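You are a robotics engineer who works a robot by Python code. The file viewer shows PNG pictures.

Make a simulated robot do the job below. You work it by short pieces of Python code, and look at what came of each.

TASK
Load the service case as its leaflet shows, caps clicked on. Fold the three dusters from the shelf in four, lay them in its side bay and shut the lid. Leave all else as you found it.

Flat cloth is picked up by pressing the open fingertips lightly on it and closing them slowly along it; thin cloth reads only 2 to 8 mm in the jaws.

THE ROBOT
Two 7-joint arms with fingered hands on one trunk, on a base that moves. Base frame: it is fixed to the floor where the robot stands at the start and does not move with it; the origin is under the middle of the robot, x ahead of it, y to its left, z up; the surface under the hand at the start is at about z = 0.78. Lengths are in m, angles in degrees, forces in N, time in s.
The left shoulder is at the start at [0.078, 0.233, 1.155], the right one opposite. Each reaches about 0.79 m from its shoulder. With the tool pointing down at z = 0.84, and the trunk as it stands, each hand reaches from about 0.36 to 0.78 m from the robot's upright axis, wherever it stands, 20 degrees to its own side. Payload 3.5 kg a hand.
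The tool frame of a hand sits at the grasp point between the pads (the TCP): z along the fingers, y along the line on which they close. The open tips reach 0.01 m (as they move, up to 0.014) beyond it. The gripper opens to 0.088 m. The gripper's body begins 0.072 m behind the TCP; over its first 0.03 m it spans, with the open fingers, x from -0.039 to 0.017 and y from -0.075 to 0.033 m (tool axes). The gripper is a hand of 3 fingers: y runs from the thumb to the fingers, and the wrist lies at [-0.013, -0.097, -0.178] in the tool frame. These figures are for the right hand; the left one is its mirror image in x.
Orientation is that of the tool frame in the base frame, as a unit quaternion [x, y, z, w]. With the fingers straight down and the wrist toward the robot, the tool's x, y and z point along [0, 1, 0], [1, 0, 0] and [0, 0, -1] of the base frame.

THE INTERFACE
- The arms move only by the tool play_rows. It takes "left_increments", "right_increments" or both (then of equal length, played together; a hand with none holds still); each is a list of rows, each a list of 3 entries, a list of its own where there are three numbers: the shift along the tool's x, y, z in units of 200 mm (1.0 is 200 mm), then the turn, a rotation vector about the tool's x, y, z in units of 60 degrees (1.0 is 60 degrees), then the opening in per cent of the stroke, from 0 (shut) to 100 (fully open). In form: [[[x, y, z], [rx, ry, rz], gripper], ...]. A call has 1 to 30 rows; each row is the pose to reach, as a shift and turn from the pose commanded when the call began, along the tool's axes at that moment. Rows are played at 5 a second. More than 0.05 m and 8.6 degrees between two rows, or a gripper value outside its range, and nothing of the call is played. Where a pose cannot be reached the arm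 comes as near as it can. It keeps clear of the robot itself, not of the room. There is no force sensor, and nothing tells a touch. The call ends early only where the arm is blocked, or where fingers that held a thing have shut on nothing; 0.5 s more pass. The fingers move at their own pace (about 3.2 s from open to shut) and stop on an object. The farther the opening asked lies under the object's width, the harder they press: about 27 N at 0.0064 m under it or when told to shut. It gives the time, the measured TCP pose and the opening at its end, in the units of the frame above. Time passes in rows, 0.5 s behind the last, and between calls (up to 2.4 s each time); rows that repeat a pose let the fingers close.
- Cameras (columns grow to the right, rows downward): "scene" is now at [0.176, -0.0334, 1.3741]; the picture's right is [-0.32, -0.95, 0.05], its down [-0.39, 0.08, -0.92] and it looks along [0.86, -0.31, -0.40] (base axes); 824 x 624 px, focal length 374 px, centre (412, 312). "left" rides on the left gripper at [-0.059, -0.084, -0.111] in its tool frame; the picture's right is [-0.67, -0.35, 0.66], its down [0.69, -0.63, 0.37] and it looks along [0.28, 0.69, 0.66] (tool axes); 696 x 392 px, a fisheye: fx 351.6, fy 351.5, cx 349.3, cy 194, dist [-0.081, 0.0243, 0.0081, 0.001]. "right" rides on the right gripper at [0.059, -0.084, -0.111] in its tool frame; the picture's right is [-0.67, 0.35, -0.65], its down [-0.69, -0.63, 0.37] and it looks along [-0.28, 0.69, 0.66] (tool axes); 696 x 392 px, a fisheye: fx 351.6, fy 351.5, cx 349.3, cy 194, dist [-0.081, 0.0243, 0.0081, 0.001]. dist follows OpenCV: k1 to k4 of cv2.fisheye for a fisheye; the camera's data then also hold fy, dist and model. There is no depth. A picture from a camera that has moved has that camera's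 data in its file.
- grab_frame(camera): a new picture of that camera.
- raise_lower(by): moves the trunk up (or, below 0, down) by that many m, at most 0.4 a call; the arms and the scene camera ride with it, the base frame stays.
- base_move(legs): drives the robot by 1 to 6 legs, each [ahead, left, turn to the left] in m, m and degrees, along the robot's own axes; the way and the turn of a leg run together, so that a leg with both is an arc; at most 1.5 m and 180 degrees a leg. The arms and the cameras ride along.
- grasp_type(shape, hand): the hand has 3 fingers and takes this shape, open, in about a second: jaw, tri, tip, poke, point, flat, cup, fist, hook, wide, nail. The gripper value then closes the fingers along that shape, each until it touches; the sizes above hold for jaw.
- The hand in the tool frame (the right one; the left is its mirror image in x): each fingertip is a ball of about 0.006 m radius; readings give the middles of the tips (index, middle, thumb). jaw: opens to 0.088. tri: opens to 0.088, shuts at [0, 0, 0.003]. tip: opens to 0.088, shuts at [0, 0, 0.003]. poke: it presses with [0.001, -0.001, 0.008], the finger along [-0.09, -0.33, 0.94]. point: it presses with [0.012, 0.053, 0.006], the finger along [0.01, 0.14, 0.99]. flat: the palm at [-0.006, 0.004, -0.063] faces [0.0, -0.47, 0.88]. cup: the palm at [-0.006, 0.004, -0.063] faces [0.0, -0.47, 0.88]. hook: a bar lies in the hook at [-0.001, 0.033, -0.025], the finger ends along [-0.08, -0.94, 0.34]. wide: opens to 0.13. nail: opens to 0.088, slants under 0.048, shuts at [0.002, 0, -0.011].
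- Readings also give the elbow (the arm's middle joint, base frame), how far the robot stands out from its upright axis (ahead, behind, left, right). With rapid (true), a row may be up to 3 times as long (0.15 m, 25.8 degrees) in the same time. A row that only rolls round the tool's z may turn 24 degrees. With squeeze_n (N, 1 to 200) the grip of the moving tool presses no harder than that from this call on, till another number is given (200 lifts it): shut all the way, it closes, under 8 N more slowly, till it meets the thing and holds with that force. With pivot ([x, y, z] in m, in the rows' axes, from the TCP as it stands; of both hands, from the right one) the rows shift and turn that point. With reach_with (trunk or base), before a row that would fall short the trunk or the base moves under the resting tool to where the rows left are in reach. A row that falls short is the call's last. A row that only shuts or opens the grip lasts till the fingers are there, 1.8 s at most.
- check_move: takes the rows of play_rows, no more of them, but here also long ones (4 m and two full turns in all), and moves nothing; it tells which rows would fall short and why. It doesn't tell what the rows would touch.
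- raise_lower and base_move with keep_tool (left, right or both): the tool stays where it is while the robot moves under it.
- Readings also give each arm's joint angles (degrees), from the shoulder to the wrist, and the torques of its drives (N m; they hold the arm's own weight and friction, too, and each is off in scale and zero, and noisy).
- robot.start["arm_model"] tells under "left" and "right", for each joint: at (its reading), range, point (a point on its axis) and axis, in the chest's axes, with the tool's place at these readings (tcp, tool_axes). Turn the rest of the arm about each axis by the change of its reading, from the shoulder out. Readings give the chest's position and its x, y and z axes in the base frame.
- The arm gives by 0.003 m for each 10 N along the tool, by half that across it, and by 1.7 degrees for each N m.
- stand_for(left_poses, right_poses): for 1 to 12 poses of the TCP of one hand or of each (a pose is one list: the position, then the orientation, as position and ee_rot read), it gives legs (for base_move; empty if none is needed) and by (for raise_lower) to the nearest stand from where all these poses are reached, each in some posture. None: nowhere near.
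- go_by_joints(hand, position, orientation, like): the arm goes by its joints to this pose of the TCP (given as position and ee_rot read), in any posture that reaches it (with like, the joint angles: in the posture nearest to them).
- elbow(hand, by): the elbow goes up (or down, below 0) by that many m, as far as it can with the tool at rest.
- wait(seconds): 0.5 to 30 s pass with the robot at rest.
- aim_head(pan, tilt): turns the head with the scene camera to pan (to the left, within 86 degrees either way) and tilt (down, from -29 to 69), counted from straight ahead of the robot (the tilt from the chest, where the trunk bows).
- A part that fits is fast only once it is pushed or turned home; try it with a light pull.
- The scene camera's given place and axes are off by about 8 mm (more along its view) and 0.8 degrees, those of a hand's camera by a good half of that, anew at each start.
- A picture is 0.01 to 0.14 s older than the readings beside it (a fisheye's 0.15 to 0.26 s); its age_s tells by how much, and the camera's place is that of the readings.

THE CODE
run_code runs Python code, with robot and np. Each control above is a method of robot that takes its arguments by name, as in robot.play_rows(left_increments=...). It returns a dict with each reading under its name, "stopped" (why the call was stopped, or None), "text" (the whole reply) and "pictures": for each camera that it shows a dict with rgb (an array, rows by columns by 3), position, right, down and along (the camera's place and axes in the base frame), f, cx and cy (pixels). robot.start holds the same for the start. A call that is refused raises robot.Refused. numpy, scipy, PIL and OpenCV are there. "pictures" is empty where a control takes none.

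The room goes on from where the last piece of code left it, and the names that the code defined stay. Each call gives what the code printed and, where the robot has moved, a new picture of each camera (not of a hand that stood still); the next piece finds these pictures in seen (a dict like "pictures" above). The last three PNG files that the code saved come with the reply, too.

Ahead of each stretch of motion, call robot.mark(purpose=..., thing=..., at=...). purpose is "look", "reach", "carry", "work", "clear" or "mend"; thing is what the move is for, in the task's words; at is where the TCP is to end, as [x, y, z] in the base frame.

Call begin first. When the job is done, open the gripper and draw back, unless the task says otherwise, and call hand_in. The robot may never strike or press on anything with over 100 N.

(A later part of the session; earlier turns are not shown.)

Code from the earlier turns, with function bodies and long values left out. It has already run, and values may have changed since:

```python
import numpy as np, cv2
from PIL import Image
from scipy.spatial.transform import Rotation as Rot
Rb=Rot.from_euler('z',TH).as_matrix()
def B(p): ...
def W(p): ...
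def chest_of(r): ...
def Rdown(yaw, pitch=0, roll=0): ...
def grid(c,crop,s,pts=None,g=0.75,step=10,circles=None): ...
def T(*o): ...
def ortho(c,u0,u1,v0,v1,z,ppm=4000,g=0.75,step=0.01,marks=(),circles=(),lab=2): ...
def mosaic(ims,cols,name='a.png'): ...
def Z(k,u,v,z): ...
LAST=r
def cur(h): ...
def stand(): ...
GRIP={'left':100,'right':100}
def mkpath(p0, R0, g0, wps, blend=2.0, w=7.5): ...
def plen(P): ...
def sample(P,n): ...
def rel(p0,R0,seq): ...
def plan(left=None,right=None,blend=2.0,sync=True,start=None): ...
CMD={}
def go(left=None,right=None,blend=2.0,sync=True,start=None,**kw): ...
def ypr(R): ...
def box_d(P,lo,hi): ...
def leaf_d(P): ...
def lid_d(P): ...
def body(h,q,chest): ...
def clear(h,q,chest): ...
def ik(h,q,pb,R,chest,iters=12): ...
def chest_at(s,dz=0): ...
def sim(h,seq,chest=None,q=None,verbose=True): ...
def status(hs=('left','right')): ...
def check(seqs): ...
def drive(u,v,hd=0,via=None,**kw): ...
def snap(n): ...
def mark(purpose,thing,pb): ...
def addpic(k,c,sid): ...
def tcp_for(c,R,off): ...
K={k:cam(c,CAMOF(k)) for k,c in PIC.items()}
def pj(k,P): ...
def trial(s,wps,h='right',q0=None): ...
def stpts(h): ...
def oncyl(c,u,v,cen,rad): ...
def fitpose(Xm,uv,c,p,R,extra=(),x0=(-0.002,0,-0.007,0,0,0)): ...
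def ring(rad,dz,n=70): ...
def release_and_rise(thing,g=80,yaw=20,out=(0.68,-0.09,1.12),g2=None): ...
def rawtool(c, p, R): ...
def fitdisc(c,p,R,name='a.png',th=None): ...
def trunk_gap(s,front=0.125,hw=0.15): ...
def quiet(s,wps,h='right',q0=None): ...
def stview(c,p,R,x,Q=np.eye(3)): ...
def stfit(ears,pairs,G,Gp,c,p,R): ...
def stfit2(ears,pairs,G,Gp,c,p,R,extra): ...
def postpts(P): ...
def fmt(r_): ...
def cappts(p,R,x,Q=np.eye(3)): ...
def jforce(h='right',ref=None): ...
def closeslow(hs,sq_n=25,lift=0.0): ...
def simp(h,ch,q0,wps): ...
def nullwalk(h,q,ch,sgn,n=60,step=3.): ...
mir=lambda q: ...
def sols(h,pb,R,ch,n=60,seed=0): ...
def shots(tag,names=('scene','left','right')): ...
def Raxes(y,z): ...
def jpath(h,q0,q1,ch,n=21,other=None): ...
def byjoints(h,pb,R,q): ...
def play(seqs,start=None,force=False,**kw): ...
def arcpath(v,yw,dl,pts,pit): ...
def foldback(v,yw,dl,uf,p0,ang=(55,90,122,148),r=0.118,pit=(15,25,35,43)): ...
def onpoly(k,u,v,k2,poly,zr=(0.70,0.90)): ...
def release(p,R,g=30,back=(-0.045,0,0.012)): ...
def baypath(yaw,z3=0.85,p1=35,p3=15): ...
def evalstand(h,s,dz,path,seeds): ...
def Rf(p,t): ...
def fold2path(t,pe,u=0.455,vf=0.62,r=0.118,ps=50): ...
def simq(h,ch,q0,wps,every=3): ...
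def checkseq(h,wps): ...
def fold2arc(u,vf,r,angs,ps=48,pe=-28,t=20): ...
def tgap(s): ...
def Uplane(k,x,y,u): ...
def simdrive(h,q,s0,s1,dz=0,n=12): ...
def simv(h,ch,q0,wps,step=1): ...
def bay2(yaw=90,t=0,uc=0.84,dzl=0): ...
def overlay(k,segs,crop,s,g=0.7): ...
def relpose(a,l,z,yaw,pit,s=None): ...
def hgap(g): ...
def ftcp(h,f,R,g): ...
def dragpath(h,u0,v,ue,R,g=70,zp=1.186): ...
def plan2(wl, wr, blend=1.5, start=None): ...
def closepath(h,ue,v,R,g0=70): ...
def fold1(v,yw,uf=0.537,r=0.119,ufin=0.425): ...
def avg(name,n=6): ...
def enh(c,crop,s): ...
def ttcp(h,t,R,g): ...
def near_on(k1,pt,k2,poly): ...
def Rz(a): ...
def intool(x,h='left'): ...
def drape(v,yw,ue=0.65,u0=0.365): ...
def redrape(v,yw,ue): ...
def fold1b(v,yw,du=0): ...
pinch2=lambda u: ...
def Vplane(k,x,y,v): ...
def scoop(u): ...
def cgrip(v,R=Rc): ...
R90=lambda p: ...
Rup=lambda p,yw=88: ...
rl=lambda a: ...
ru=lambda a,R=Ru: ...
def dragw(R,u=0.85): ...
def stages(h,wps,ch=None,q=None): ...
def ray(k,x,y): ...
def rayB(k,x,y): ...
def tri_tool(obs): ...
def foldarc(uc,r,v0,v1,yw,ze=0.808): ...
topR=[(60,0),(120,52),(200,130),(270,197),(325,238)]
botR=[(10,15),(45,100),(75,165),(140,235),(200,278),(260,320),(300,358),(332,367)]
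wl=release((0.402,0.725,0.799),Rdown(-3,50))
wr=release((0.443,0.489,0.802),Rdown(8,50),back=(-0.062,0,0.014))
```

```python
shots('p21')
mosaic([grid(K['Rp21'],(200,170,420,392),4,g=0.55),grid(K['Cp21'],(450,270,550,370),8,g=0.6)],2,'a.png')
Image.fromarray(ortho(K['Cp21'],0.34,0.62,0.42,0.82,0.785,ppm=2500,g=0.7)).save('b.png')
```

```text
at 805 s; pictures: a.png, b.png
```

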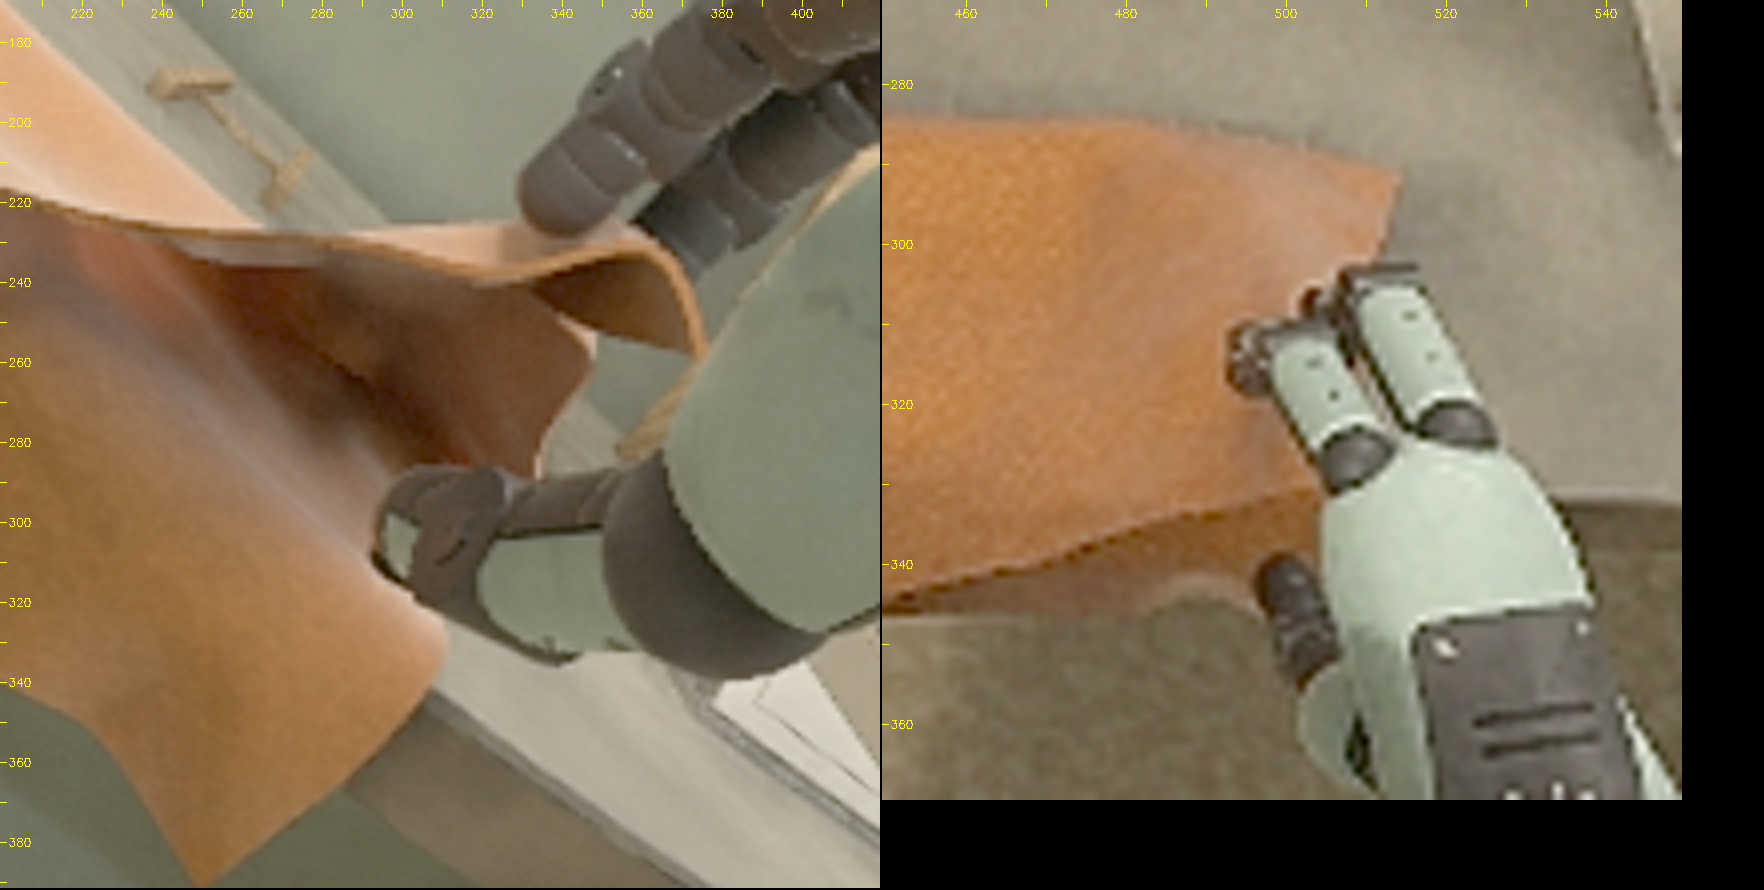

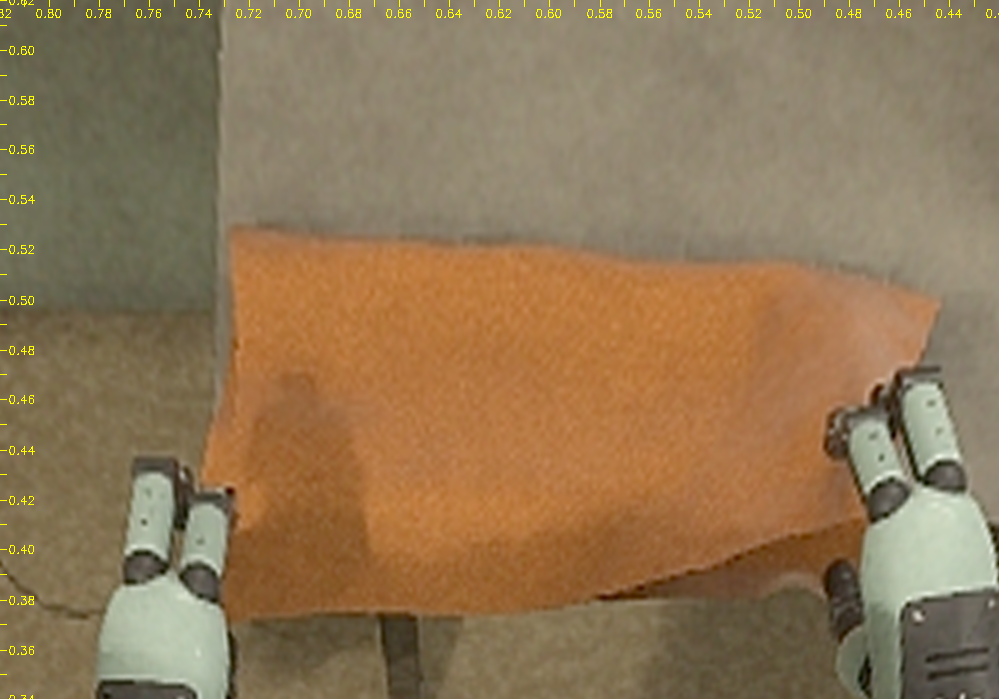

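```python
RpL=Rdown(-10,25)
wl=[((0.39,0.725,0.86),Rdown(-5,42),20,0.018),((0.47,0.70,0.845),RpL,10,0.02),(ftcp('left',(0.495,0.692,0.7925),RpL,10),None,10,0.010)]
print(simp('left',chest_of(LAST),LAST['left_joint angles'],wl)[1])
mark('mend','orange duster',wl[-1][0])
go(left=wl)
go(right=[((0.39,0.468,0.856),Rdown(8,46),48,0.008)])
shots('p22')
status()
Image.fromarray(ortho(K['Cp22'],0.34,0.62,0.42,0.82,0.785,ppm=2500,g=0.7)).save('b.png')
```

```text
err 0.0001 ext 0.439 dq 8 margin J4 22 leaf 0.298 lid 0.633 shelf 0.469 table 0.047 case 0.493 q [ 47  31 -56  95  10 -66  87] elb [0.17 0.97 0.93]
t 810.8 stand [-0.0943  0.6268  1.2   ] travel [-0.211, 0.243] out [0.61, 0.26, 0.41, 0.53]
left [0.485  0.6907 0.7953] ypr [-9.7 25.3 -0.2] gap 0.0079 elbow [0.1694 0.9744 0.93  ] q [46.9, 31.1, -55.7, 96.5, 10.6, -67.1, 87.4]
   tips [[-0.0055, 0.0112, 0.0025], [0.01, 0.0107, 0.0027], [-0.0001, -0.0099, 0.0025]] {'leaf': 0.3, 'lid': 0.633, 'shelf': 0.482, 'table': 0.054, 'case': 0.493}
right [0.3902 0.4679 0.8563] ypr [ 8.2 46.2 -0.4] gap 0.0418 elbow [0.1158 0.1622 0.982 ] q [36.6, 59.0, -67.9, 127.7, -18.0, -81.5, 121.4]
   tips [[0.0043, 0.0261, 0.003], [-0.0094, 0.0258, 0.0036], [-0.0002, -0.0276, 0.0017]] {'leaf': 0.205, 'lid': 0.615, 'shelf': 0.565, 'table': 0.122, 'case': 0.424}
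at 811 s; pictures: scene, right, left, b.png
```

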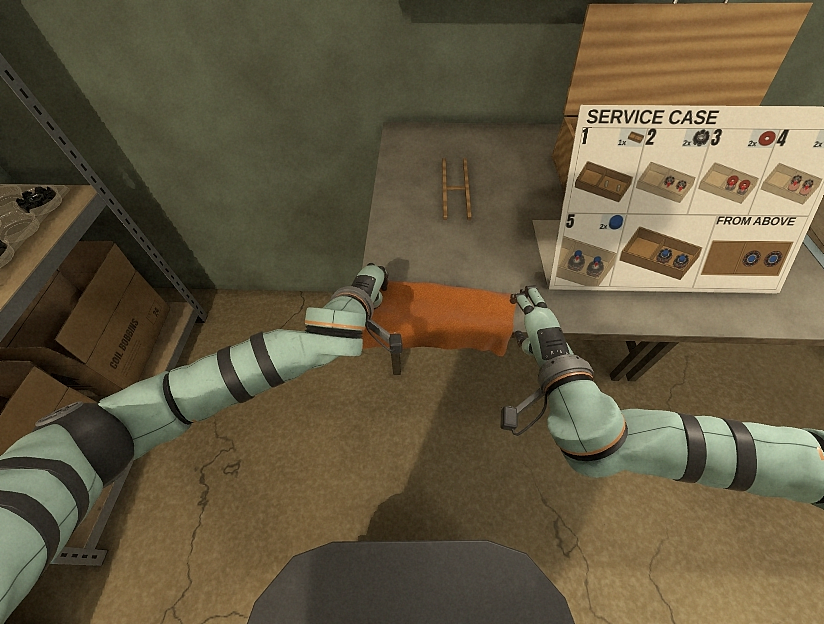

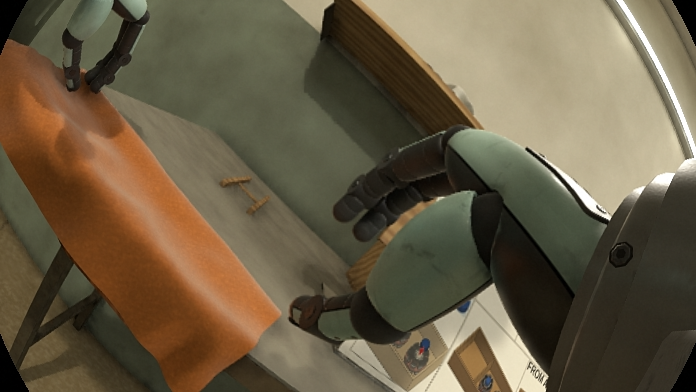

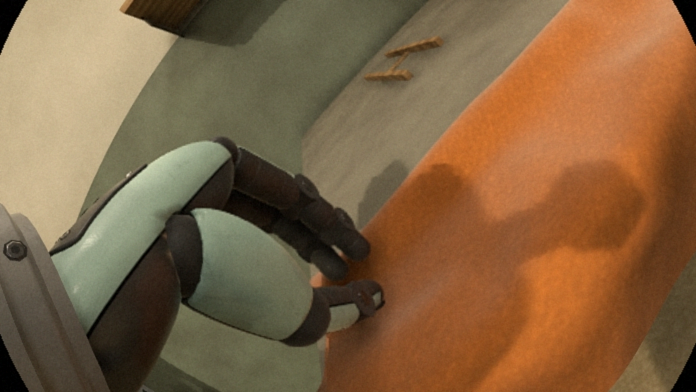

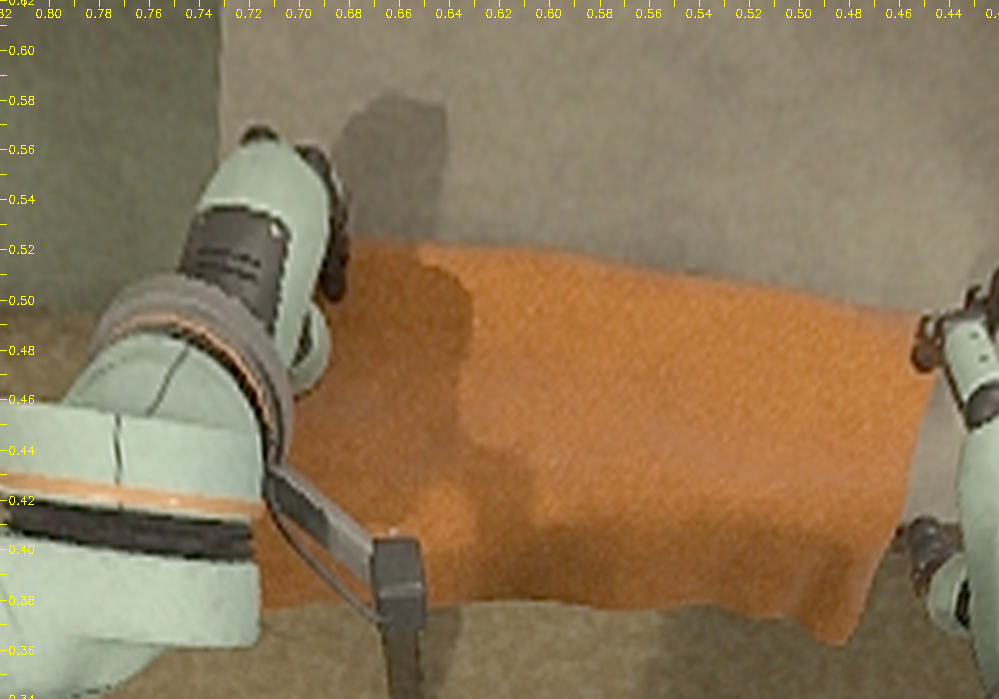

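```python
RpR=Rdown(15,20)
a=ttcp('right',(0.468,0.482,0.789),RpR,6)
wr=[((0.43,0.47,0.85),Rdown(12,32),14,0.016,5),(a+[0,0,0.022],RpR,6,0.016),(a,None,6,0.008)]
print(simp('right',chest_of(LAST),LAST['right_joint angles'],wr)[1])
mark('mend','orange duster',a+[0.043,0.008,0])
go(right=wr)
pl=CMD['left'][0]
play(plan2([(pl+[0.011,0,0],None,10,0.007)],[(a+[0.043,0.004,0],None,6,0.007)],blend=1,start=CMD),start=dict(CMD))
shots('p23')
status()
Image.fromarray(ortho(K['Cp23'],0.34,0.62,0.42,0.82,0.785,ppm=2500,g=0.7)).save('b.png')
```

```text
err 0.0001 ext 0.406 dq 5 margin J4 16 leaf 0.103 lid 0.506 shelf 0.471 table 0.056 case 0.321 q [ 59  55 -75 104  18 -55  99] elb [0.2  0.2  1.03]
STOPPED: stopped in row 2 (left hand): the held thing left the tool; the commanded pose is now the measured one
SHORT/STOP  [9.22, 4.78, 5.5, 2.49, -0.4, 0.01, 0.16]
right_elbow: [0.214, 0.183, 1.029]
left joints allow a turn about the tool's z of: [240.0, -80.0]
right joints allow a turn about the tool's z of: [120.0, -310.0]
trunk travel left (down, up): [-0.211, 0.243]
robot x, y, heading: [-0.0371, 0.6328, -4.0]
stands out: [0.62, 0.26, 0.41, 0.5]
chest position: [-0.0168, 0.6297, 1.1336]
chest axes: [[0.9849, -0.0674, -0.1595], [0.0684, 0.9977, 0.0005], [0.1591, -0.0114, 0.9872]]
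head pan, tilt: [-0.1, 45.1]
stopped in row 2 (left hand): the held thing left the tool; the commanded pose is now the measured one
t 815.6 stand [-0.0943  0.6268  1.2   ] travel [-0.211, 0.243] out [0.62, 0.26, 0.41, 0.5]
left [0.4869 0.6896 0.7983] ypr [-9.8 25.2 -0.3] gap 0.0095 elbow [0.1705 0.9735 0.931 ] q [47.3, 31.1, -55.4, 96.7, 11.5, -67.6, 87.0]
   tips [[-0.0054, 0.0104, 0.0036], [0.0089, 0.0107, 0.0024], [0.0001, -0.0152, 0.0028]] {'leaf': 0.299, 'lid': 0.631, 'shelf': 0.478, 'table': 0.057, 'case': 0.491}
right [0.4815 0.4845 0.7945] ypr [14.8 19.8  0.1] gap 0.0059 elbow [0.1965 0.2016 1.029 ] q [58.4, 55.1, -73.6, 104.0, 19.0, -55.1, 98.1]
   tips [[0.0055, 0.009, 0.0035], [-0.009, 0.0079, 0.0036], [-0.0002, -0.0088, 0.002]] {'leaf': 0.102, 'lid': 0.502, 'shelf': 0.475, 'table': 0.058, 'case': 0.319}
at 816 s; pictures: scene, right, b.png
```

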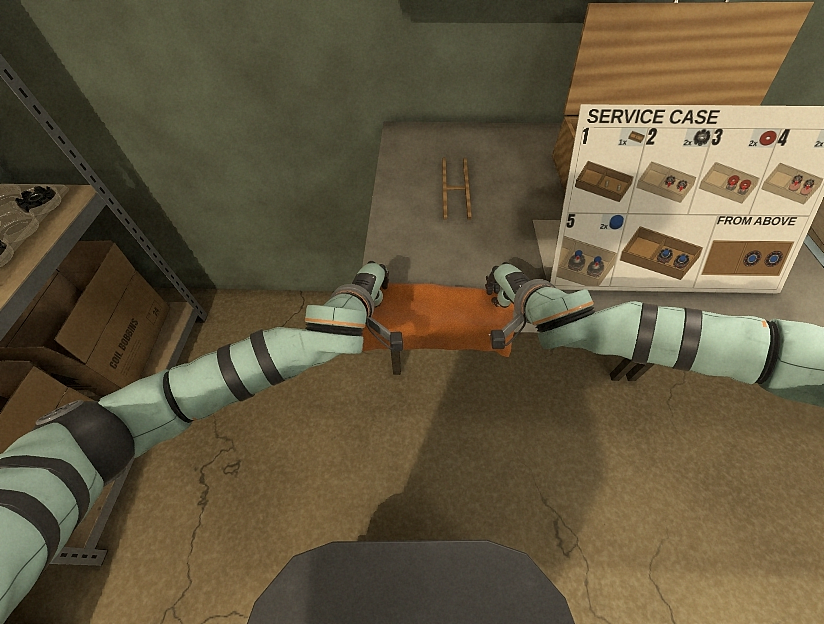

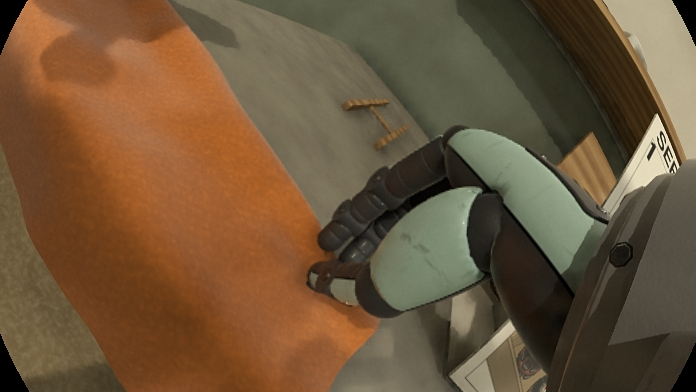

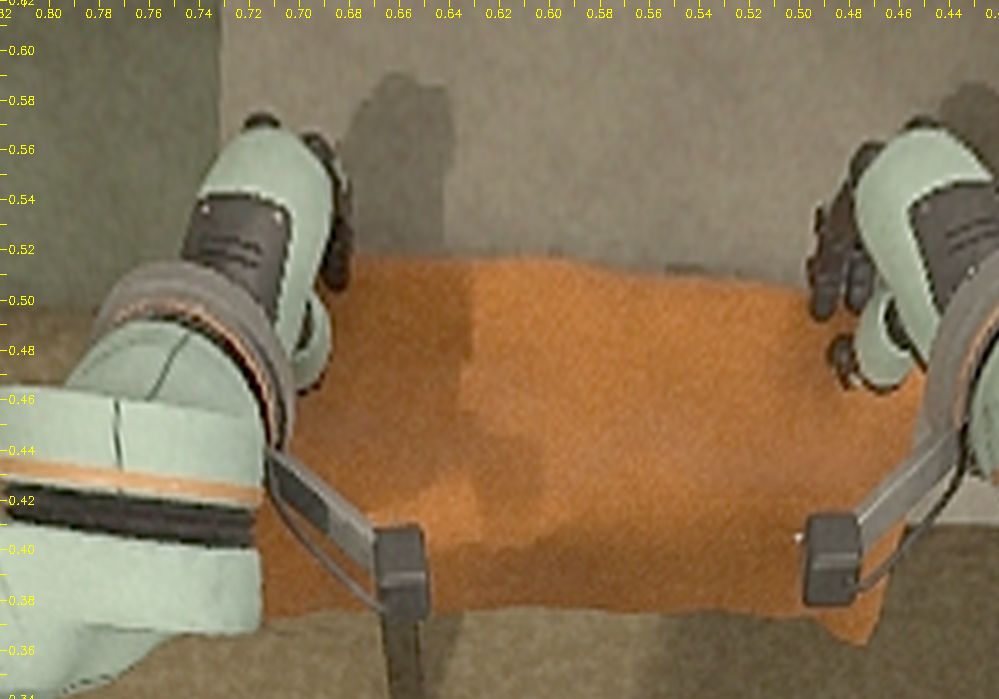

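```python
GRIP['left']=LAST['left_finger_gap']/0.088*100;GRIP['right']=LAST['right_finger_gap']/0.088*100
x=go(right=[((0.483,0.4848,0.7935),RpR,None,0.004),((0.520,0.488,0.7935),RpR,None,0.007)],blend=0.5)
x=go(left=[((0.487,0.6896,0.7965),RpL,None,0.004),((0.505,0.690,0.7965),RpL,None,0.007)],blend=0.5)
shots('p24')
status()
Image.fromarray(ortho(K['Cp24'],0.34,0.62,0.42,0.82,0.785,ppm=2500,g=0.7)).save('b.png')
```

```text
t 819.1 stand [-0.0943  0.6268  1.2   ] travel [-0.211, 0.243] out [0.65, 0.26, 0.4, 0.48]
left [0.5053 0.6899 0.7962] ypr [-9.8 25.2 -0.3] gap 0.0101 elbow [0.1792 0.9662 0.936 ] q [49.3, 30.1, -55.3, 92.0, 11.5, -64.2, 85.7]
   tips [[-0.0054, 0.0104, 0.0036], [0.0089, 0.0107, 0.0024], [0.0005, -0.0108, 0.0024]] {'leaf': 0.29, 'lid': 0.617, 'shelf': 0.464, 'table': 0.055, 'case': 0.481}
right [0.5192 0.4889 0.7946] ypr [14.7 19.9  0.2] gap 0.0053 elbow [0.2129 0.2202 1.03  ] q [61.8, 51.4, -74.0, 94.7, 21.1, -49.3, 93.8]
   tips [[0.0055, 0.009, 0.0035], [-0.0086, 0.0094, 0.0028], [0.0002, -0.0097, 0.0027]] {'leaf': 0.081, 'lid': 0.469, 'shelf': 0.445, 'table': 0.058, 'case': 0.289}
at 820 s; pictures: scene, right, left, b.png
```

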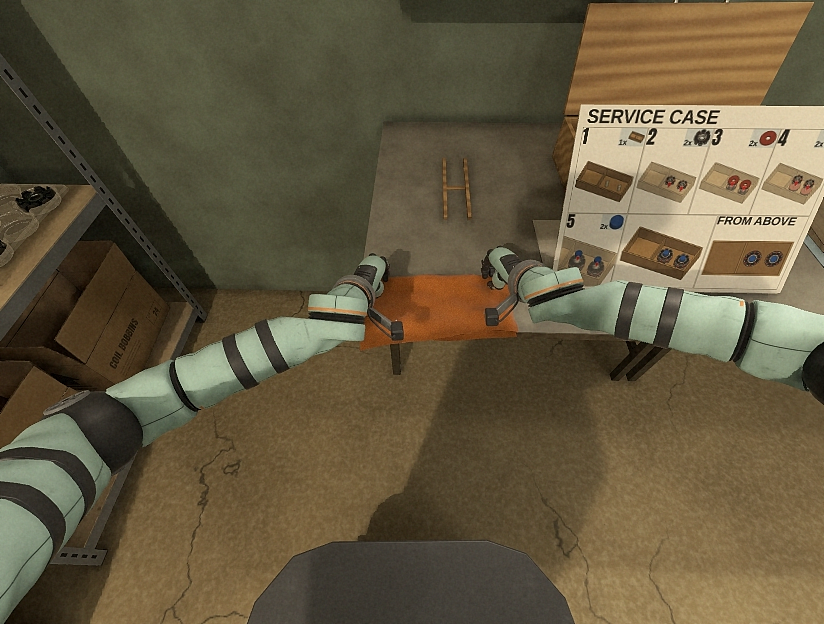

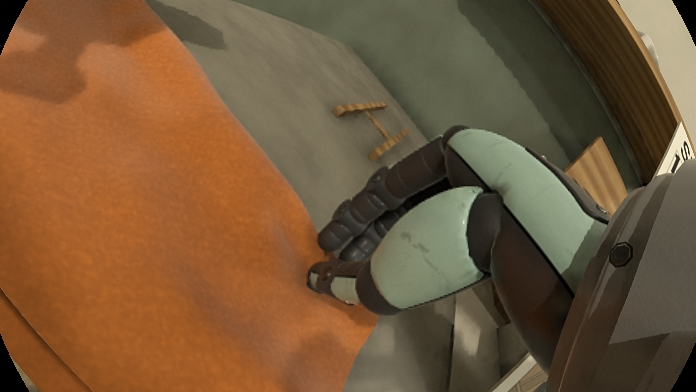

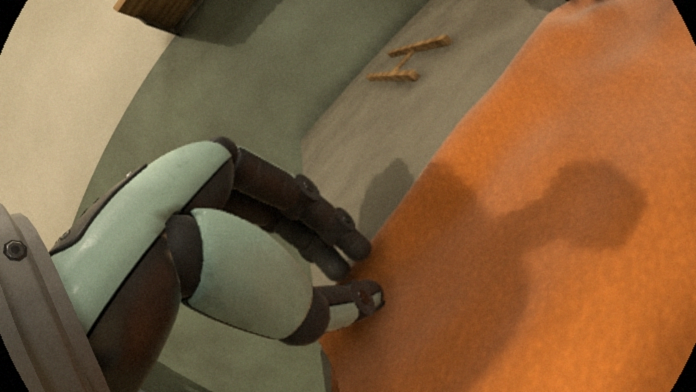

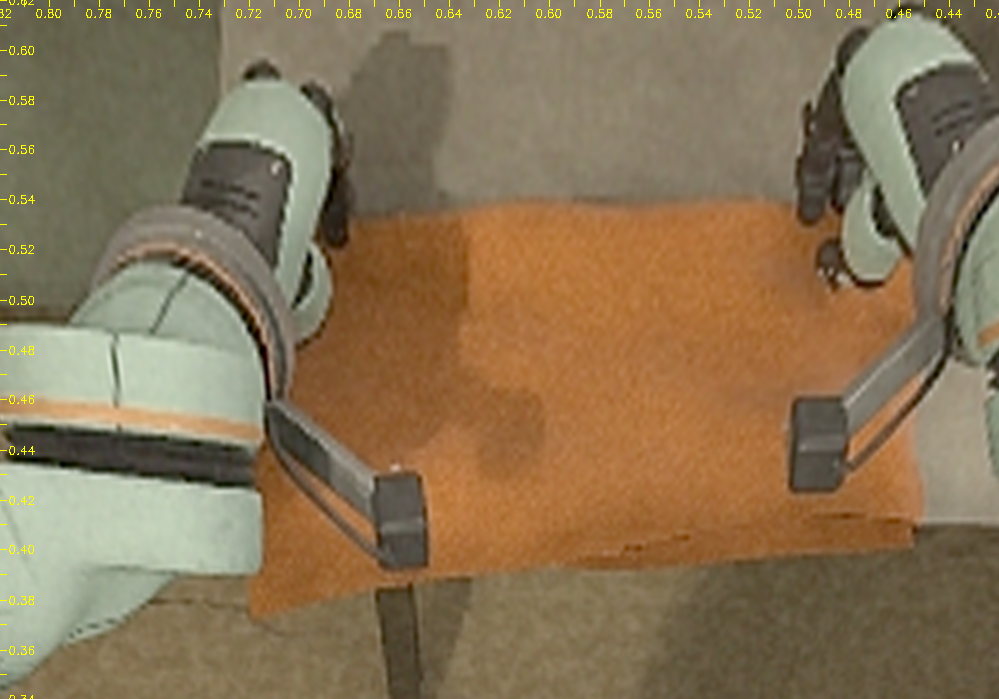

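```python
RcL=Rdown(-6,62)
def cgripL(v,R=RcL,dz=0):
    F=[((0.440,0.813),72,0.014,1),((0.428,0.792+dz),44,0.008,4.2),((0.422,0.792+dz),25,0.006,3),((0.4165,0.7925+dz),10,0.006,2.4),((0.412,0.7975+dz),0,0.006,2)]
    return [(ftcp('left',(u,v,z),R,g),R,g,s,n) for (u,z),g,s,n in F]+[(None,None,0,0.01,2)]
def Rsp(tilt,pit=0): return Rb@Rot.from_euler('y',tilt,degrees=True).as_matrix()@Rb.T@Rdown(90,pit)
print(np.round(Rb.T@Rsp(15),2))
wl=[((0.495,0.688,0.825),RpL,14,0.012),((0.41,0.65,0.855),Rdown(-8,42),45,0.024),((0.365,0.60,0.80),RcL,72,0.02)]
wr=[((0.515,0.487,0.825),RpR,14,0.012),((0.50,0.51,0.89),Rdown(50,10),40,0.02),((0.50,0.55,0.90),Rsp(15),56,0.02)]
ql=stages('left',wl);qr=stages('right',wr)
stages('left',cgripL(0.589)[:-1],q=ql)
stages('right',[((0.475,0.589,0.81),Rsp(15),56,0.02)],q=qr)
```

```text
[[-0.97  0.   -0.26]
 [ 0.    1.    0.  ]
 [ 0.26 -0.   -0.97]]
[0.495 0.688 0.825] err 0.0001 ext 0.448 dq 2 margin J4 47 leaf 0.291 lid 0.617 shelf 0.456 table 0.058 case 0.481 q [ 50  31 -54  97  16 -70  85] elb [0.18 0.97 0.94]
[0.41  0.65  0.855] err 0.0002 ext 0.427 dq 6 margin J4 31 leaf 0.299 lid 0.625 shelf 0.460 table 0.082 case 0.485 q [ 37  26 -59 113 -13 -82  96] elb [0.13 0.96 0.89]
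[0.365 0.6   0.8  ] err 0.0000 ext 0.451 dq 9 margin J4 32 leaf 0.299 lid 0.684 shelf 0.546 table 0.096 case 0.524 q [ 31  14 -72  92 -53 -85 124] elb [0.09 0.9  0.85]
[0.515 0.487 0.825] err 0.0002 ext 0.439 dq 2 margin J4 45 leaf 0.082 lid 0.469 shelf 0.430 table 0.061 case 0.289 q [ 64  54 -74  99  26 -52  93] elb [0.21 0.21 1.05]
[0.5  0.51 0.89] err 0.0002 ext 0.452 dq 30 margin J3 5 leaf 0.092 lid 0.466 shelf 0.373 table 0.090 case 0.289 q [ 119   46 -142   91   73   15   40] elb [0.26 0.31 1.26]
[0.5  0.55 0.9 ] err 0.0181 ext 0.577 dq 17 margin J3 0 leaf 0.060 lid 0.388 shelf 0.243 table 0.160 case 0.247 q [ 107   22 -147   35   -4   90   66] elb [0.29 0.41 1.17]
[0.42  0.589 0.781] err 0.0002 ext 0.495 dq 3 margin J2 33 leaf 0.254 lid 0.659 shelf 0.598 table 0.043 case 0.484 q [ 37  10 -70  77 -53 -80 130] elb [0.12 0.88 0.87]
[0.413 0.589 0.771] err 0.0000 ext 0.500 dq 0 margin J2 32 leaf 0.254 lid 0.659 shelf 0.598 table 0.043 case 0.485 q [ 36   9 -71  75 -54 -81 132] elb [0.11 0.87 0.86]
[0.411 0.588 0.778] err 0.0000 ext 0.499 dq 1 margin J2 32 leaf 0.257 lid 0.665 shelf 0.606 table 0.047 case 0.489 q [ 36  10 -70  78 -54 -81 131] elb [0.11 0.88 0.86]
[0.409 0.588 0.785] err 0.0000 ext 0.493 dq 1 margin J2 33 leaf 0.258 lid 0.666 shelf 0.605 table 0.051 case 0.490 q [ 36  10 -70  80 -53 -81 129] elb [0.11 0.88 0.86]
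[0.406 0.588 0.794] err 0.0000 ext 0.487 dq 1 margin J2 34 leaf 0.260 lid 0.667 shelf 0.602 table 0.055 case 0.492 q [ 36  11 -70  82 -52 -81 127] elb [0.11 0.88 0.86]
[0.475 0.589 0.81 ] err 0.0002 ext 0.577 dq 3 margin J3 0 leaf 0.060 lid 0.389 shelf 0.245 table 0.079 case 0.241 q [  99   16 -145   35    1   77   68] elb [0.29 0.43 1.12]
at 820 s; pictures: none, as the robot has not moved
```

```python
def stages2(h,wps,ch,q):
    out=[]
    for wp in wps:
        q,s=simp(h,ch,q,[wp]);out.append(s)
    return q,out
for st in [(-0.094,0.627,1.2),(-0.06,0.47,10),(-0.03,0.42,22),(-0.02,0.36,28)]:
    ch=chest_at(np.array(st),0)
    for tilt,pit in [(0,0),(10,0),(10,10)]:
        q0=np.array(LAST['right_joint angles'])
        w=[(relpose(0.58,-0.1,0.9,30,20,np.array(st))+(20,0.02)),((0.49,0.57,0.89),Rsp(tilt,pit),56,0.02),((0.475,0.589,0.81),Rsp(tilt,pit),56,0.02)]
        q,o=stages2('right',w,ch,q0);print(st,tilt,pit,'\n  ',o[1],'\n  ',o[2])
    q0=np.array(LAST['left_joint angles'])
    q,o=stages2('left',[((0.365,0.60,0.80),Rdown(-6+st[2]*0.3,62),72,0.02),((0.412,0.589,0.771),None,72,0.02),((0.43,0.589,0.84),None,72,0.02)],ch,q0);print('  L',o[0],'\n   ',o[2])
```

```text
(-0.094, 0.627, 1.2) 0 0 
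   err 0.0159 ext 0.526 dq 34 margin J3 0 leaf 0.111 lid 0.445 shelf 0.296 table 0.161 case 0.292 q [ 118   28 -147   65   13   54   62] elb [0.28 0.4  1.23] 
   err 0.0001 ext 0.532 dq 2 margin J3 0 leaf 0.101 lid 0.443 shelf 0.298 table 0.085 case 0.279 q [ 109   23 -144   62   16   46   60] elb [0.29 0.41 1.18]
(-0.094, 0.627, 1.2) 10 0 
   err 0.0160 ext 0.556 dq 26 margin J3 0 leaf 0.087 lid 0.416 shelf 0.268 table 0.161 case 0.270 q [ 112   24 -147   50    4   73   66] elb [0.29 0.41 1.2 ] 
   err 0.0002 ext 0.562 dq 2 margin J3 0 leaf 0.082 lid 0.415 shelf 0.270 table 0.082 case 0.256 q [ 104   19 -145   47    7   66   66] elb [0.29 0.42 1.14]
(-0.094, 0.627, 1.2) 10 10 
   err 0.0043 ext 0.553 dq 26 margin J3 0 leaf 0.064 lid 0.403 shelf 0.278 table 0.156 case 0.245 q [ 110   27 -147   52   14   74   57] elb [0.29 0.39 1.19] 
   err 0.0002 ext 0.560 dq 2 margin J3 0 leaf 0.055 lid 0.401 shelf 0.280 table 0.076 case 0.234 q [ 101   22 -145   48   17   68   55] elb [0.29 0.4  1.14]
  L err 0.0000 ext 0.452 dq 8 margin J2 36 leaf 0.287 lid 0.619 shelf 0.469 table 0.043 case 0.482 q [ 28  13 -69  91 -57 -81 122] elb [0.07 0.9  0.85] 
    err 0.0001 ext 0.497 dq 4 margin J2 32 leaf 0.250 lid 0.645 shelf 0.557 table 0.048 case 0.476 q [ 37  11 -63  88 -50 -76 117] elb [0.12 0.88 0.87]
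(-0.06, 0.47, 10) 0 0 
   err 0.0001 ext 0.501 dq 31 margin J5 32 leaf 0.084 lid 0.441 shelf 0.296 table 0.161 case 0.265 q [ 95  38 -91  75 132 -48 -25] elb [0.36 0.24 1.15] 
   err 0.0002 ext 0.516 dq 2 margin J5 32 leaf 0.101 lid 0.443 shelf 0.298 table 0.085 case 0.279 q [ 88  31 -93  69 127 -40 -29] elb [0.36 0.26 1.1 ]
(-0.06, 0.47, 10) 10 0 
   err 0.0002 ext 0.530 dq 38 margin J5 20 leaf 0.083 lid 0.416 shelf 0.268 table 0.161 case 0.264 q [ 92  34 -85  64 144 -62 -27] elb [0.36 0.25 1.13] 
   err 0.0002 ext 0.543 dq 2 margin J5 20 leaf 0.082 lid 0.415 shelf 0.270 table 0.082 case 0.256 q [ 85  26 -86  57 140 -55 -33] elb [0.35 0.28 1.08]
(-0.06, 0.47, 10) 10 10 
   err 0.0040 ext 0.520 dq 31 margin J3 0 leaf 0.065 lid 0.403 shelf 0.278 table 0.156 case 0.246 q [ 118   23 -147   67   33   53   63] elb [0.34 0.33 1.23] 
   err 0.0002 ext 0.535 dq 2 margin J3 0 leaf 0.055 lid 0.401 shelf 0.280 table 0.076 case 0.234 q [ 107   17 -145   61   36   48   60] elb [0.35 0.34 1.16]
  L err 0.0000 ext 0.445 dq 10 margin J4 37 leaf 0.208 lid 0.563 shelf 0.458 table 0.041 case 0.415 q [ 20  32 -64 106 -65 -68 124] elb [0.01 0.86 0.87] 
    err 0.0001 ext 0.446 dq 4 margin J4 40 leaf 0.244 lid 0.643 shelf 0.558 table 0.049 case 0.474 q [ 28  28 -60 104 -55 -64 116] elb [0.06 0.84 0.87]
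(-0.03, 0.42, 22) 0 0 
   err 0.0002 ext 0.449 dq 23 margin J3 36 leaf 0.101 lid 0.443 shelf 0.296 table 0.161 case 0.278 q [ 100   50 -102   92  121  -33  -10] elb [0.43 0.22 1.19] 
   err 0.0002 ext 0.468 dq 2 margin J3 41 leaf 0.101 lid 0.443 shelf 0.298 table 0.085 case 0.279 q [  94   42 -106   86  112  -23   -9] elb [0.43 0.26 1.14]
(-0.03, 0.42, 22) 10 0 
   err 0.0002 ext 0.476 dq 33 margin J5 29 leaf 0.085 lid 0.416 shelf 0.268 table 0.161 case 0.266 q [ 93  49 -92  84 135 -46 -16] elb [0.43 0.22 1.15] 
   err 0.0002 ext 0.493 dq 2 margin J5 29 leaf 0.081 lid 0.415 shelf 0.270 table 0.082 case 0.256 q [ 86  41 -93  78 130 -39 -20] elb [0.43 0.25 1.1 ]
(-0.03, 0.42, 22) 10 10 
   err 0.0036 ext 0.466 dq 33 margin J3 0 leaf 0.066 lid 0.403 shelf 0.278 table 0.157 case 0.246 q [ 122   35 -147   87   47   38   56] elb [0.4  0.31 1.26] 
   err 0.0002 ext 0.485 dq 3 margin J3 0 leaf 0.055 lid 0.401 shelf 0.280 table 0.076 case 0.234 q [ 109   31 -141   81   52   32   50] elb [0.42 0.32 1.19]
  L err 0.0002 ext 0.445 dq 10 margin J4 38 leaf 0.243 lid 0.607 shelf 0.470 table 0.044 case 0.448 q [ 22  31 -66 105 -69 -61 125] elb [-0.03  0.81  0.87] 
    err 0.0001 ext 0.451 dq 4 margin J4 42 leaf 0.236 lid 0.641 shelf 0.558 table 0.050 case 0.471 q [ 30  26 -62 102 -58 -57 115] elb [0.02 0.8  0.87]
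(-0.02, 0.36, 28) 0 0 
   err 0.0001 ext 0.451 dq 21 margin J4 37 leaf 0.096 lid 0.440 shelf 0.296 table 0.161 case 0.270 q [ 102   49 -103   91  114  -31    1] elb [0.46 0.22 1.19] 
   err 0.0000 ext 0.473 dq 2 margin J3 39 leaf 0.101 lid 0.443 shelf 0.298 table 0.085 case 0.279 q [  96   40 -108   85  104  -22    4] elb [0.46 0.25 1.15]
(-0.02, 0.36, 28) 10 0 
   err 0.0001 ext 0.475 dq 31 margin J5 33 leaf 0.083 lid 0.416 shelf 0.268 table 0.161 case 0.263 q [ 94  49 -94  84 131 -42 -10] elb [0.46 0.21 1.16] 
   err 0.0002 ext 0.495 dq 2 margin J5 33 leaf 0.076 lid 0.415 shelf 0.270 table 0.082 case 0.253 q [ 87  40 -95  77 126 -35 -13] elb [0.46 0.24 1.11]
(-0.02, 0.36, 28) 10 10 
   err 0.0002 ext 0.463 dq 29 margin J3 0 leaf 0.064 lid 0.403 shelf 0.278 table 0.156 case 0.245 q [ 122   35 -147   88   54   33   56] elb [0.42 0.29 1.26] 
   err 0.0002 ext 0.485 dq 3 margin J3 1 leaf 0.055 lid 0.401 shelf 0.280 table 0.076 case 0.234 q [ 109   31 -140   81   60   27   49] elb [0.44 0.31 1.19]
  L err 0.0000 ext 0.445 dq 12 margin J4 39 leaf 0.234 lid 0.614 shelf 0.487 table 0.048 case 0.447 q [ 22  34 -62 104 -74 -52 128] elb [-0.06  0.76  0.87] 
    err 0.0001 ext 0.455 dq 5 margin J7 38 leaf 0.232 lid 0.640 shelf 0.558 table 0.050 case 0.469 q [ 30  27 -58 101 -63 -47 117] elb [-0.01  0.75  0.87]
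at 820 s; pictures: none, as the robot has not moved
```

```python
wl=[((0.495,0.688,0.825),RpL,16,0.012),((0.41,0.65,0.855),Rdown(-8,42),45,0.024),((0.365,0.60,0.80),RcL,72,0.02)]
wr=[((0.515,0.487,0.825),RpR,16,0.012),((0.49,0.46,0.90),Rdown(22,22),36,0.02),((0.47,0.45,0.98),Rdown(28,24),50,0.02)]
ql=stages('left',wl);qr=stages('right',wr)
mark('reach','orange duster',(0.406,0.589,0.794))
play(plan2(wl,wr))
shots('p25')
status()
Image.fromarray(ortho(K['Cp25'],0.34,0.62,0.42,0.82,0.785,ppm=2500,g=0.7)).save('b.png')
```

```text
[0.495 0.688 0.825] err 0.0001 ext 0.448 dq 2 margin J4 47 leaf 0.291 lid 0.617 shelf 0.456 table 0.058 case 0.481 q [ 50  31 -54  97  16 -70  85] elb [0.18 0.97 0.94]
[0.41  0.65  0.855] err 0.0002 ext 0.427 dq 6 margin J4 31 leaf 0.299 lid 0.625 shelf 0.460 table 0.082 case 0.485 q [ 37  26 -59 113 -13 -82  96] elb [0.13 0.96 0.89]
[0.365 0.6   0.8  ] err 0.0000 ext 0.451 dq 9 margin J4 32 leaf 0.299 lid 0.684 shelf 0.546 table 0.096 case 0.524 q [ 31  14 -72  92 -53 -85 124] elb [0.09 0.9  0.85]
[0.515 0.487 0.825] err 0.0002 ext 0.439 dq 2 margin J4 45 leaf 0.082 lid 0.469 shelf 0.430 table 0.061 case 0.289 q [ 64  54 -74  99  26 -52  93] elb [0.21 0.21 1.05]
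[0.49 0.46 0.9 ] err 0.0001 ext 0.423 dq 3 margin J4 32 leaf 0.092 lid 0.471 shelf 0.414 table 0.090 case 0.290 q [ 69  69 -74 112  32 -44  86] elb [0.19 0.17 1.11]
[0.47 0.45 0.98] err 0.0001 ext 0.376 dq 3 margin J4 25 leaf 0.126 lid 0.491 shelf 0.405 table 0.163 case 0.308 q [ 79  80 -76 119  44 -37  76] elb [0.16 0.14 1.17]
t 823.2 stand [-0.0943  0.6268  1.2   ] travel [-0.211, 0.243] out [0.6, 0.26, 0.34, 0.56]
left [0.3651 0.6009 0.8004] ypr [-7.1 61.9  0.9] gap 0.062 elbow [0.085  0.9084 0.854 ] q [30.6, 15.2, -71.9, 92.8, -52.9, -84.5, 123.1]
   tips [[-0.0053, 0.0379, 0.0038], [0.0094, 0.0364, 0.0045], [0.0002, -0.0377, 0.0021]] {'leaf': 0.302, 'lid': 0.712, 'shelf': 0.633, 'table': 0.104, 'case': 0.537}
right [0.4698 0.4498 0.979 ] ypr [28.1 24.  -0.1] gap 0.0429 elbow [0.1587 0.143  1.168 ] q [78.7, 80.7, -75.4, 119.8, 43.9, -37.4, 76.0]
   tips [[0.0045, 0.0276, 0.0032], [-0.0107, 0.0286, 0.0034], [0.0001, -0.0285, 0.0013]] {'leaf': 0.177, 'lid': 0.524, 'shelf': 0.408, 'table': 0.239, 'case': 0.349}
at 823 s; pictures: scene, right, left, b.png
```

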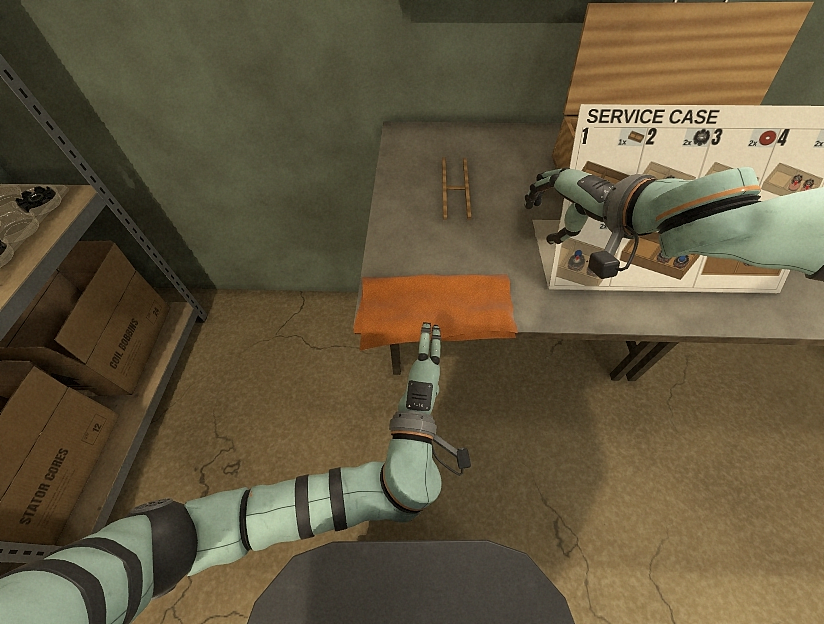

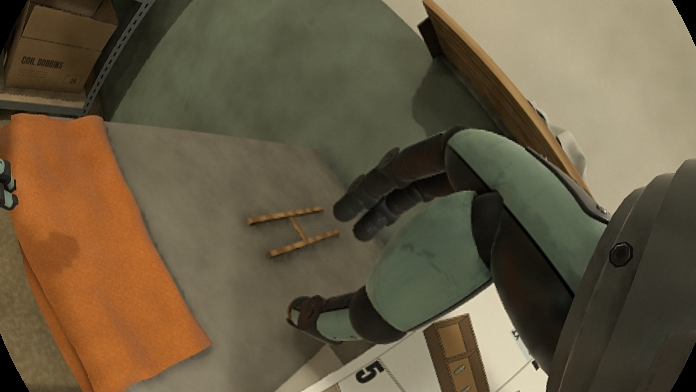

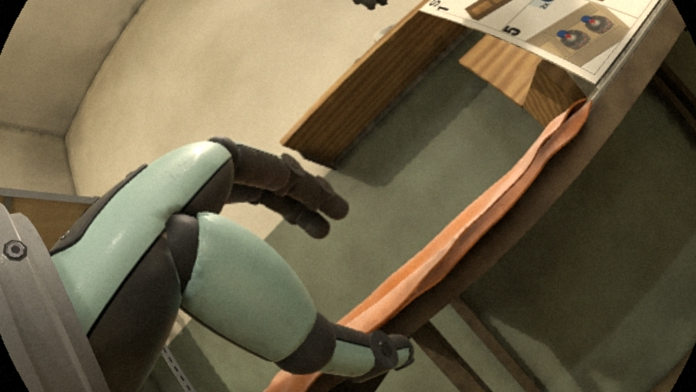

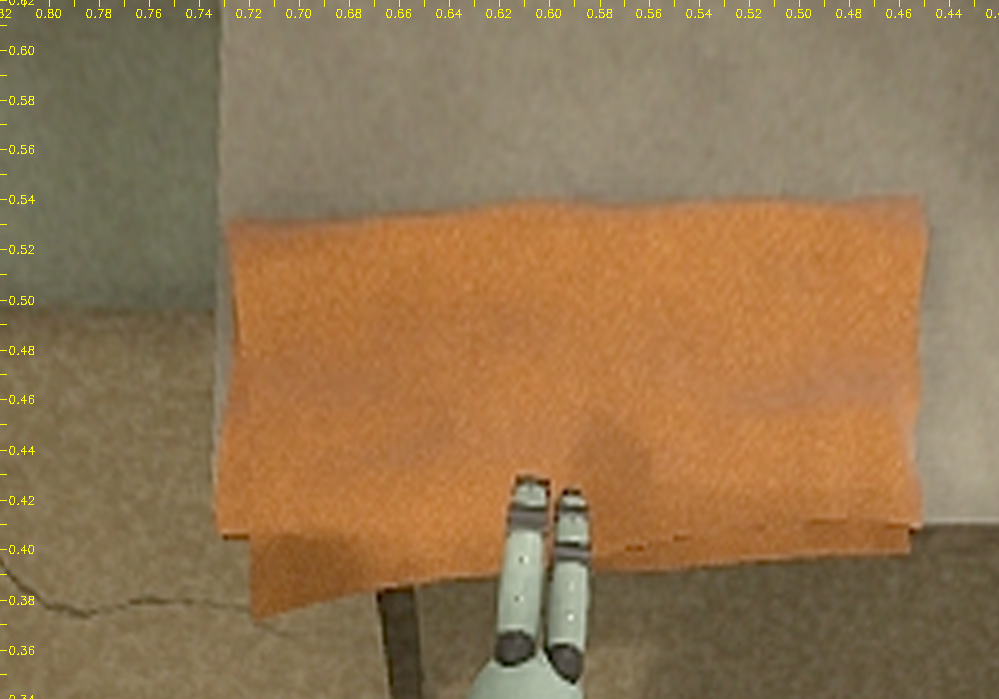

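```python
mosaic([grid(K['Lp25'],(250,80,610,392),3,g=0.8),grid(K['Cp25'],(345,300,445,360),7,g=0.9)],2,'a.png')
Image.fromarray(grid(K['Rp25'],(0,90,230,392),3,g=0.9)).save('b.png')
```

```text
at 823 s; pictures: b.png
```

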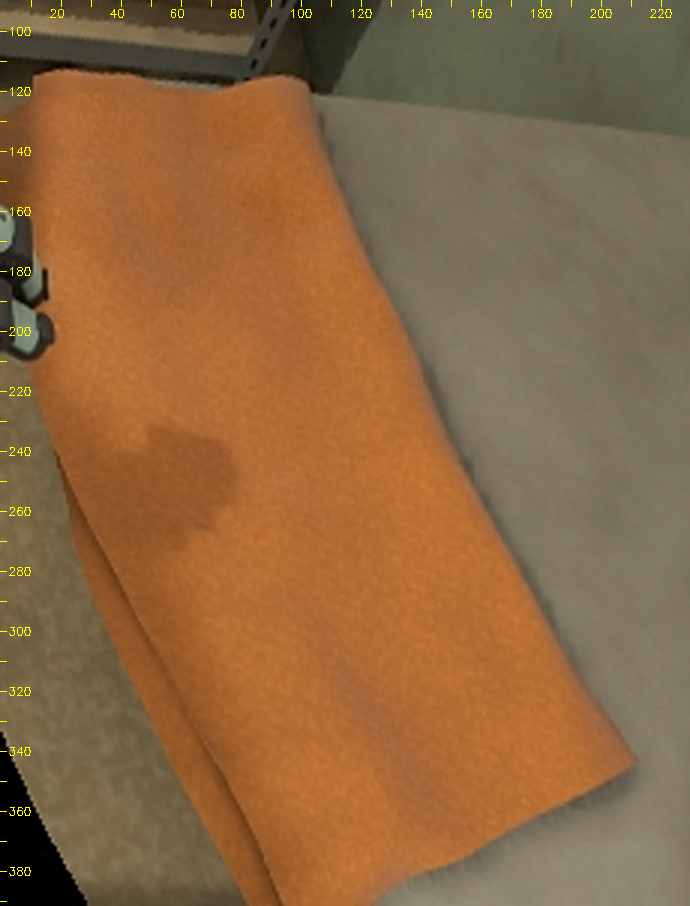

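View a.png

```text
The path a.png is not an absolute path, it should start with `/`. Maybe you meant /a.png?
```

```python
mosaic([grid(K['Lp25'],(250,80,610,392),3,g=0.8),grid(K['Cp25'],(345,300,445,360),7,g=0.9)],2,'c.png')
```

```text
at 823 s; pictures: none, as the robot has not moved
```

```python
Image.fromarray(grid(K['Lp25'],(250,80,610,392),3,g=0.8)).save('a.png')
Image.fromarray(grid(K['Cp25'],(345,300,445,360),7,g=0.9)).save('b.png')
```

```text
at 823 s; pictures: a.png, b.png
```

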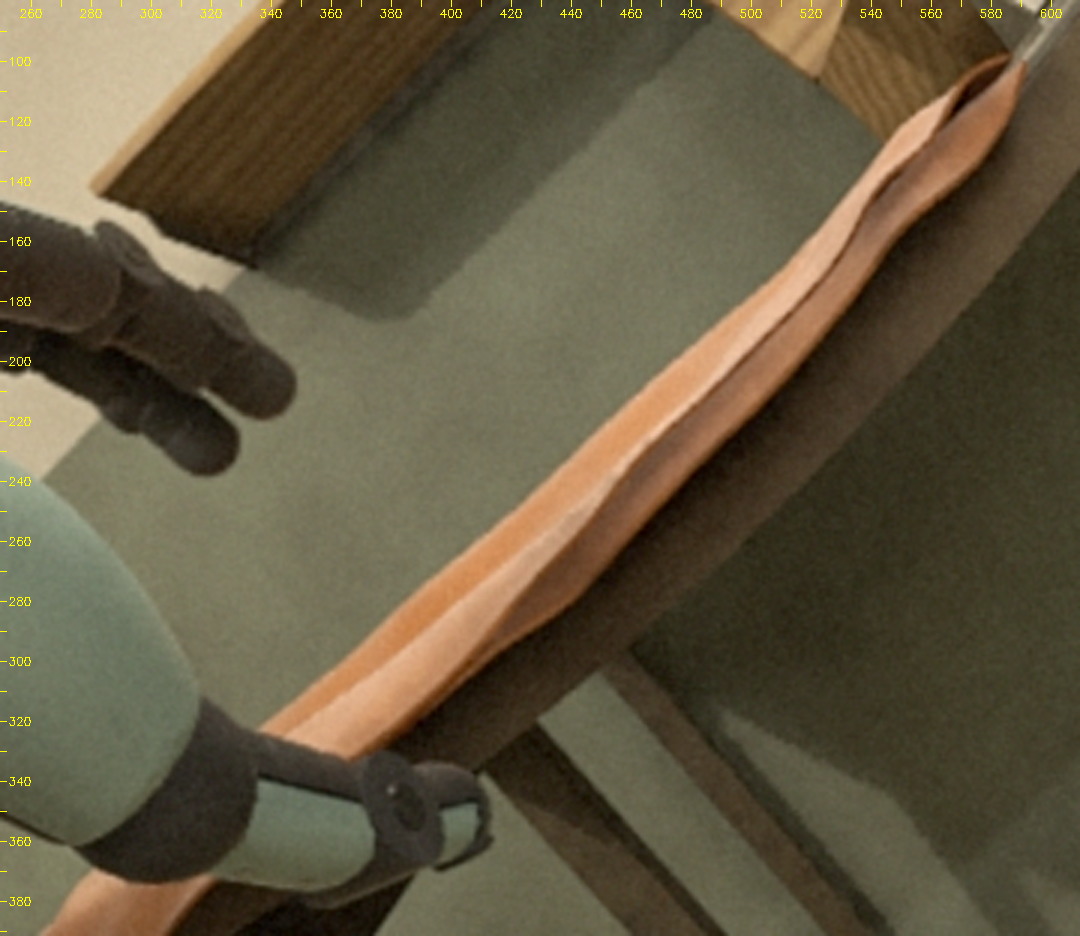

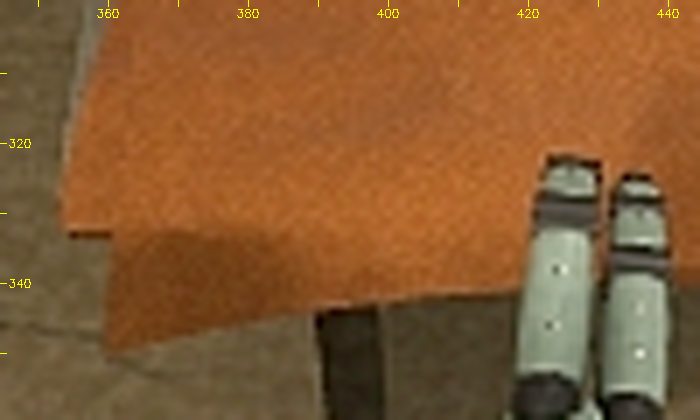

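```python
wl=cgripL(0.591,dz=-0.0015)+[((0.42,0.591,0.84),None,0,0.012)]
print(simp('left',chest_of(LAST),LAST['left_joint angles'],wl)[1])
x=go(left=wl,blend=0.6)
shots('p26')
status(('left',))
```

```text
err 0.0002 ext 0.499 dq 3 margin J2 33 leaf 0.257 lid 0.654 shelf 0.565 table 0.044 case 0.485 q [ 38  14 -67  90 -47 -80 119] elb [0.12 0.89 0.87]
t 828.3 stand [-0.0943  0.6268  1.2   ] travel [-0.211, 0.243] out [0.6, 0.26, 0.32, 0.56]
left [0.4205 0.5909 0.8392] ypr [-5.5 61.9 -0.6] gap 0.0 elbow [0.1254 0.895  0.873 ] q [38.4, 13.9, -67.6, 91.0, -45.9, -81.4, 119.3]
   tips [[-0.0065, 0.0043, 0.0037], [0.009, 0.0014, 0.0033], [-0.0014, -0.0071, 0.0034]] {'leaf': 0.261, 'lid': 0.656, 'shelf': 0.566, 'table': 0.077, 'case': 0.487}
at 829 s; pictures: scene, left
```

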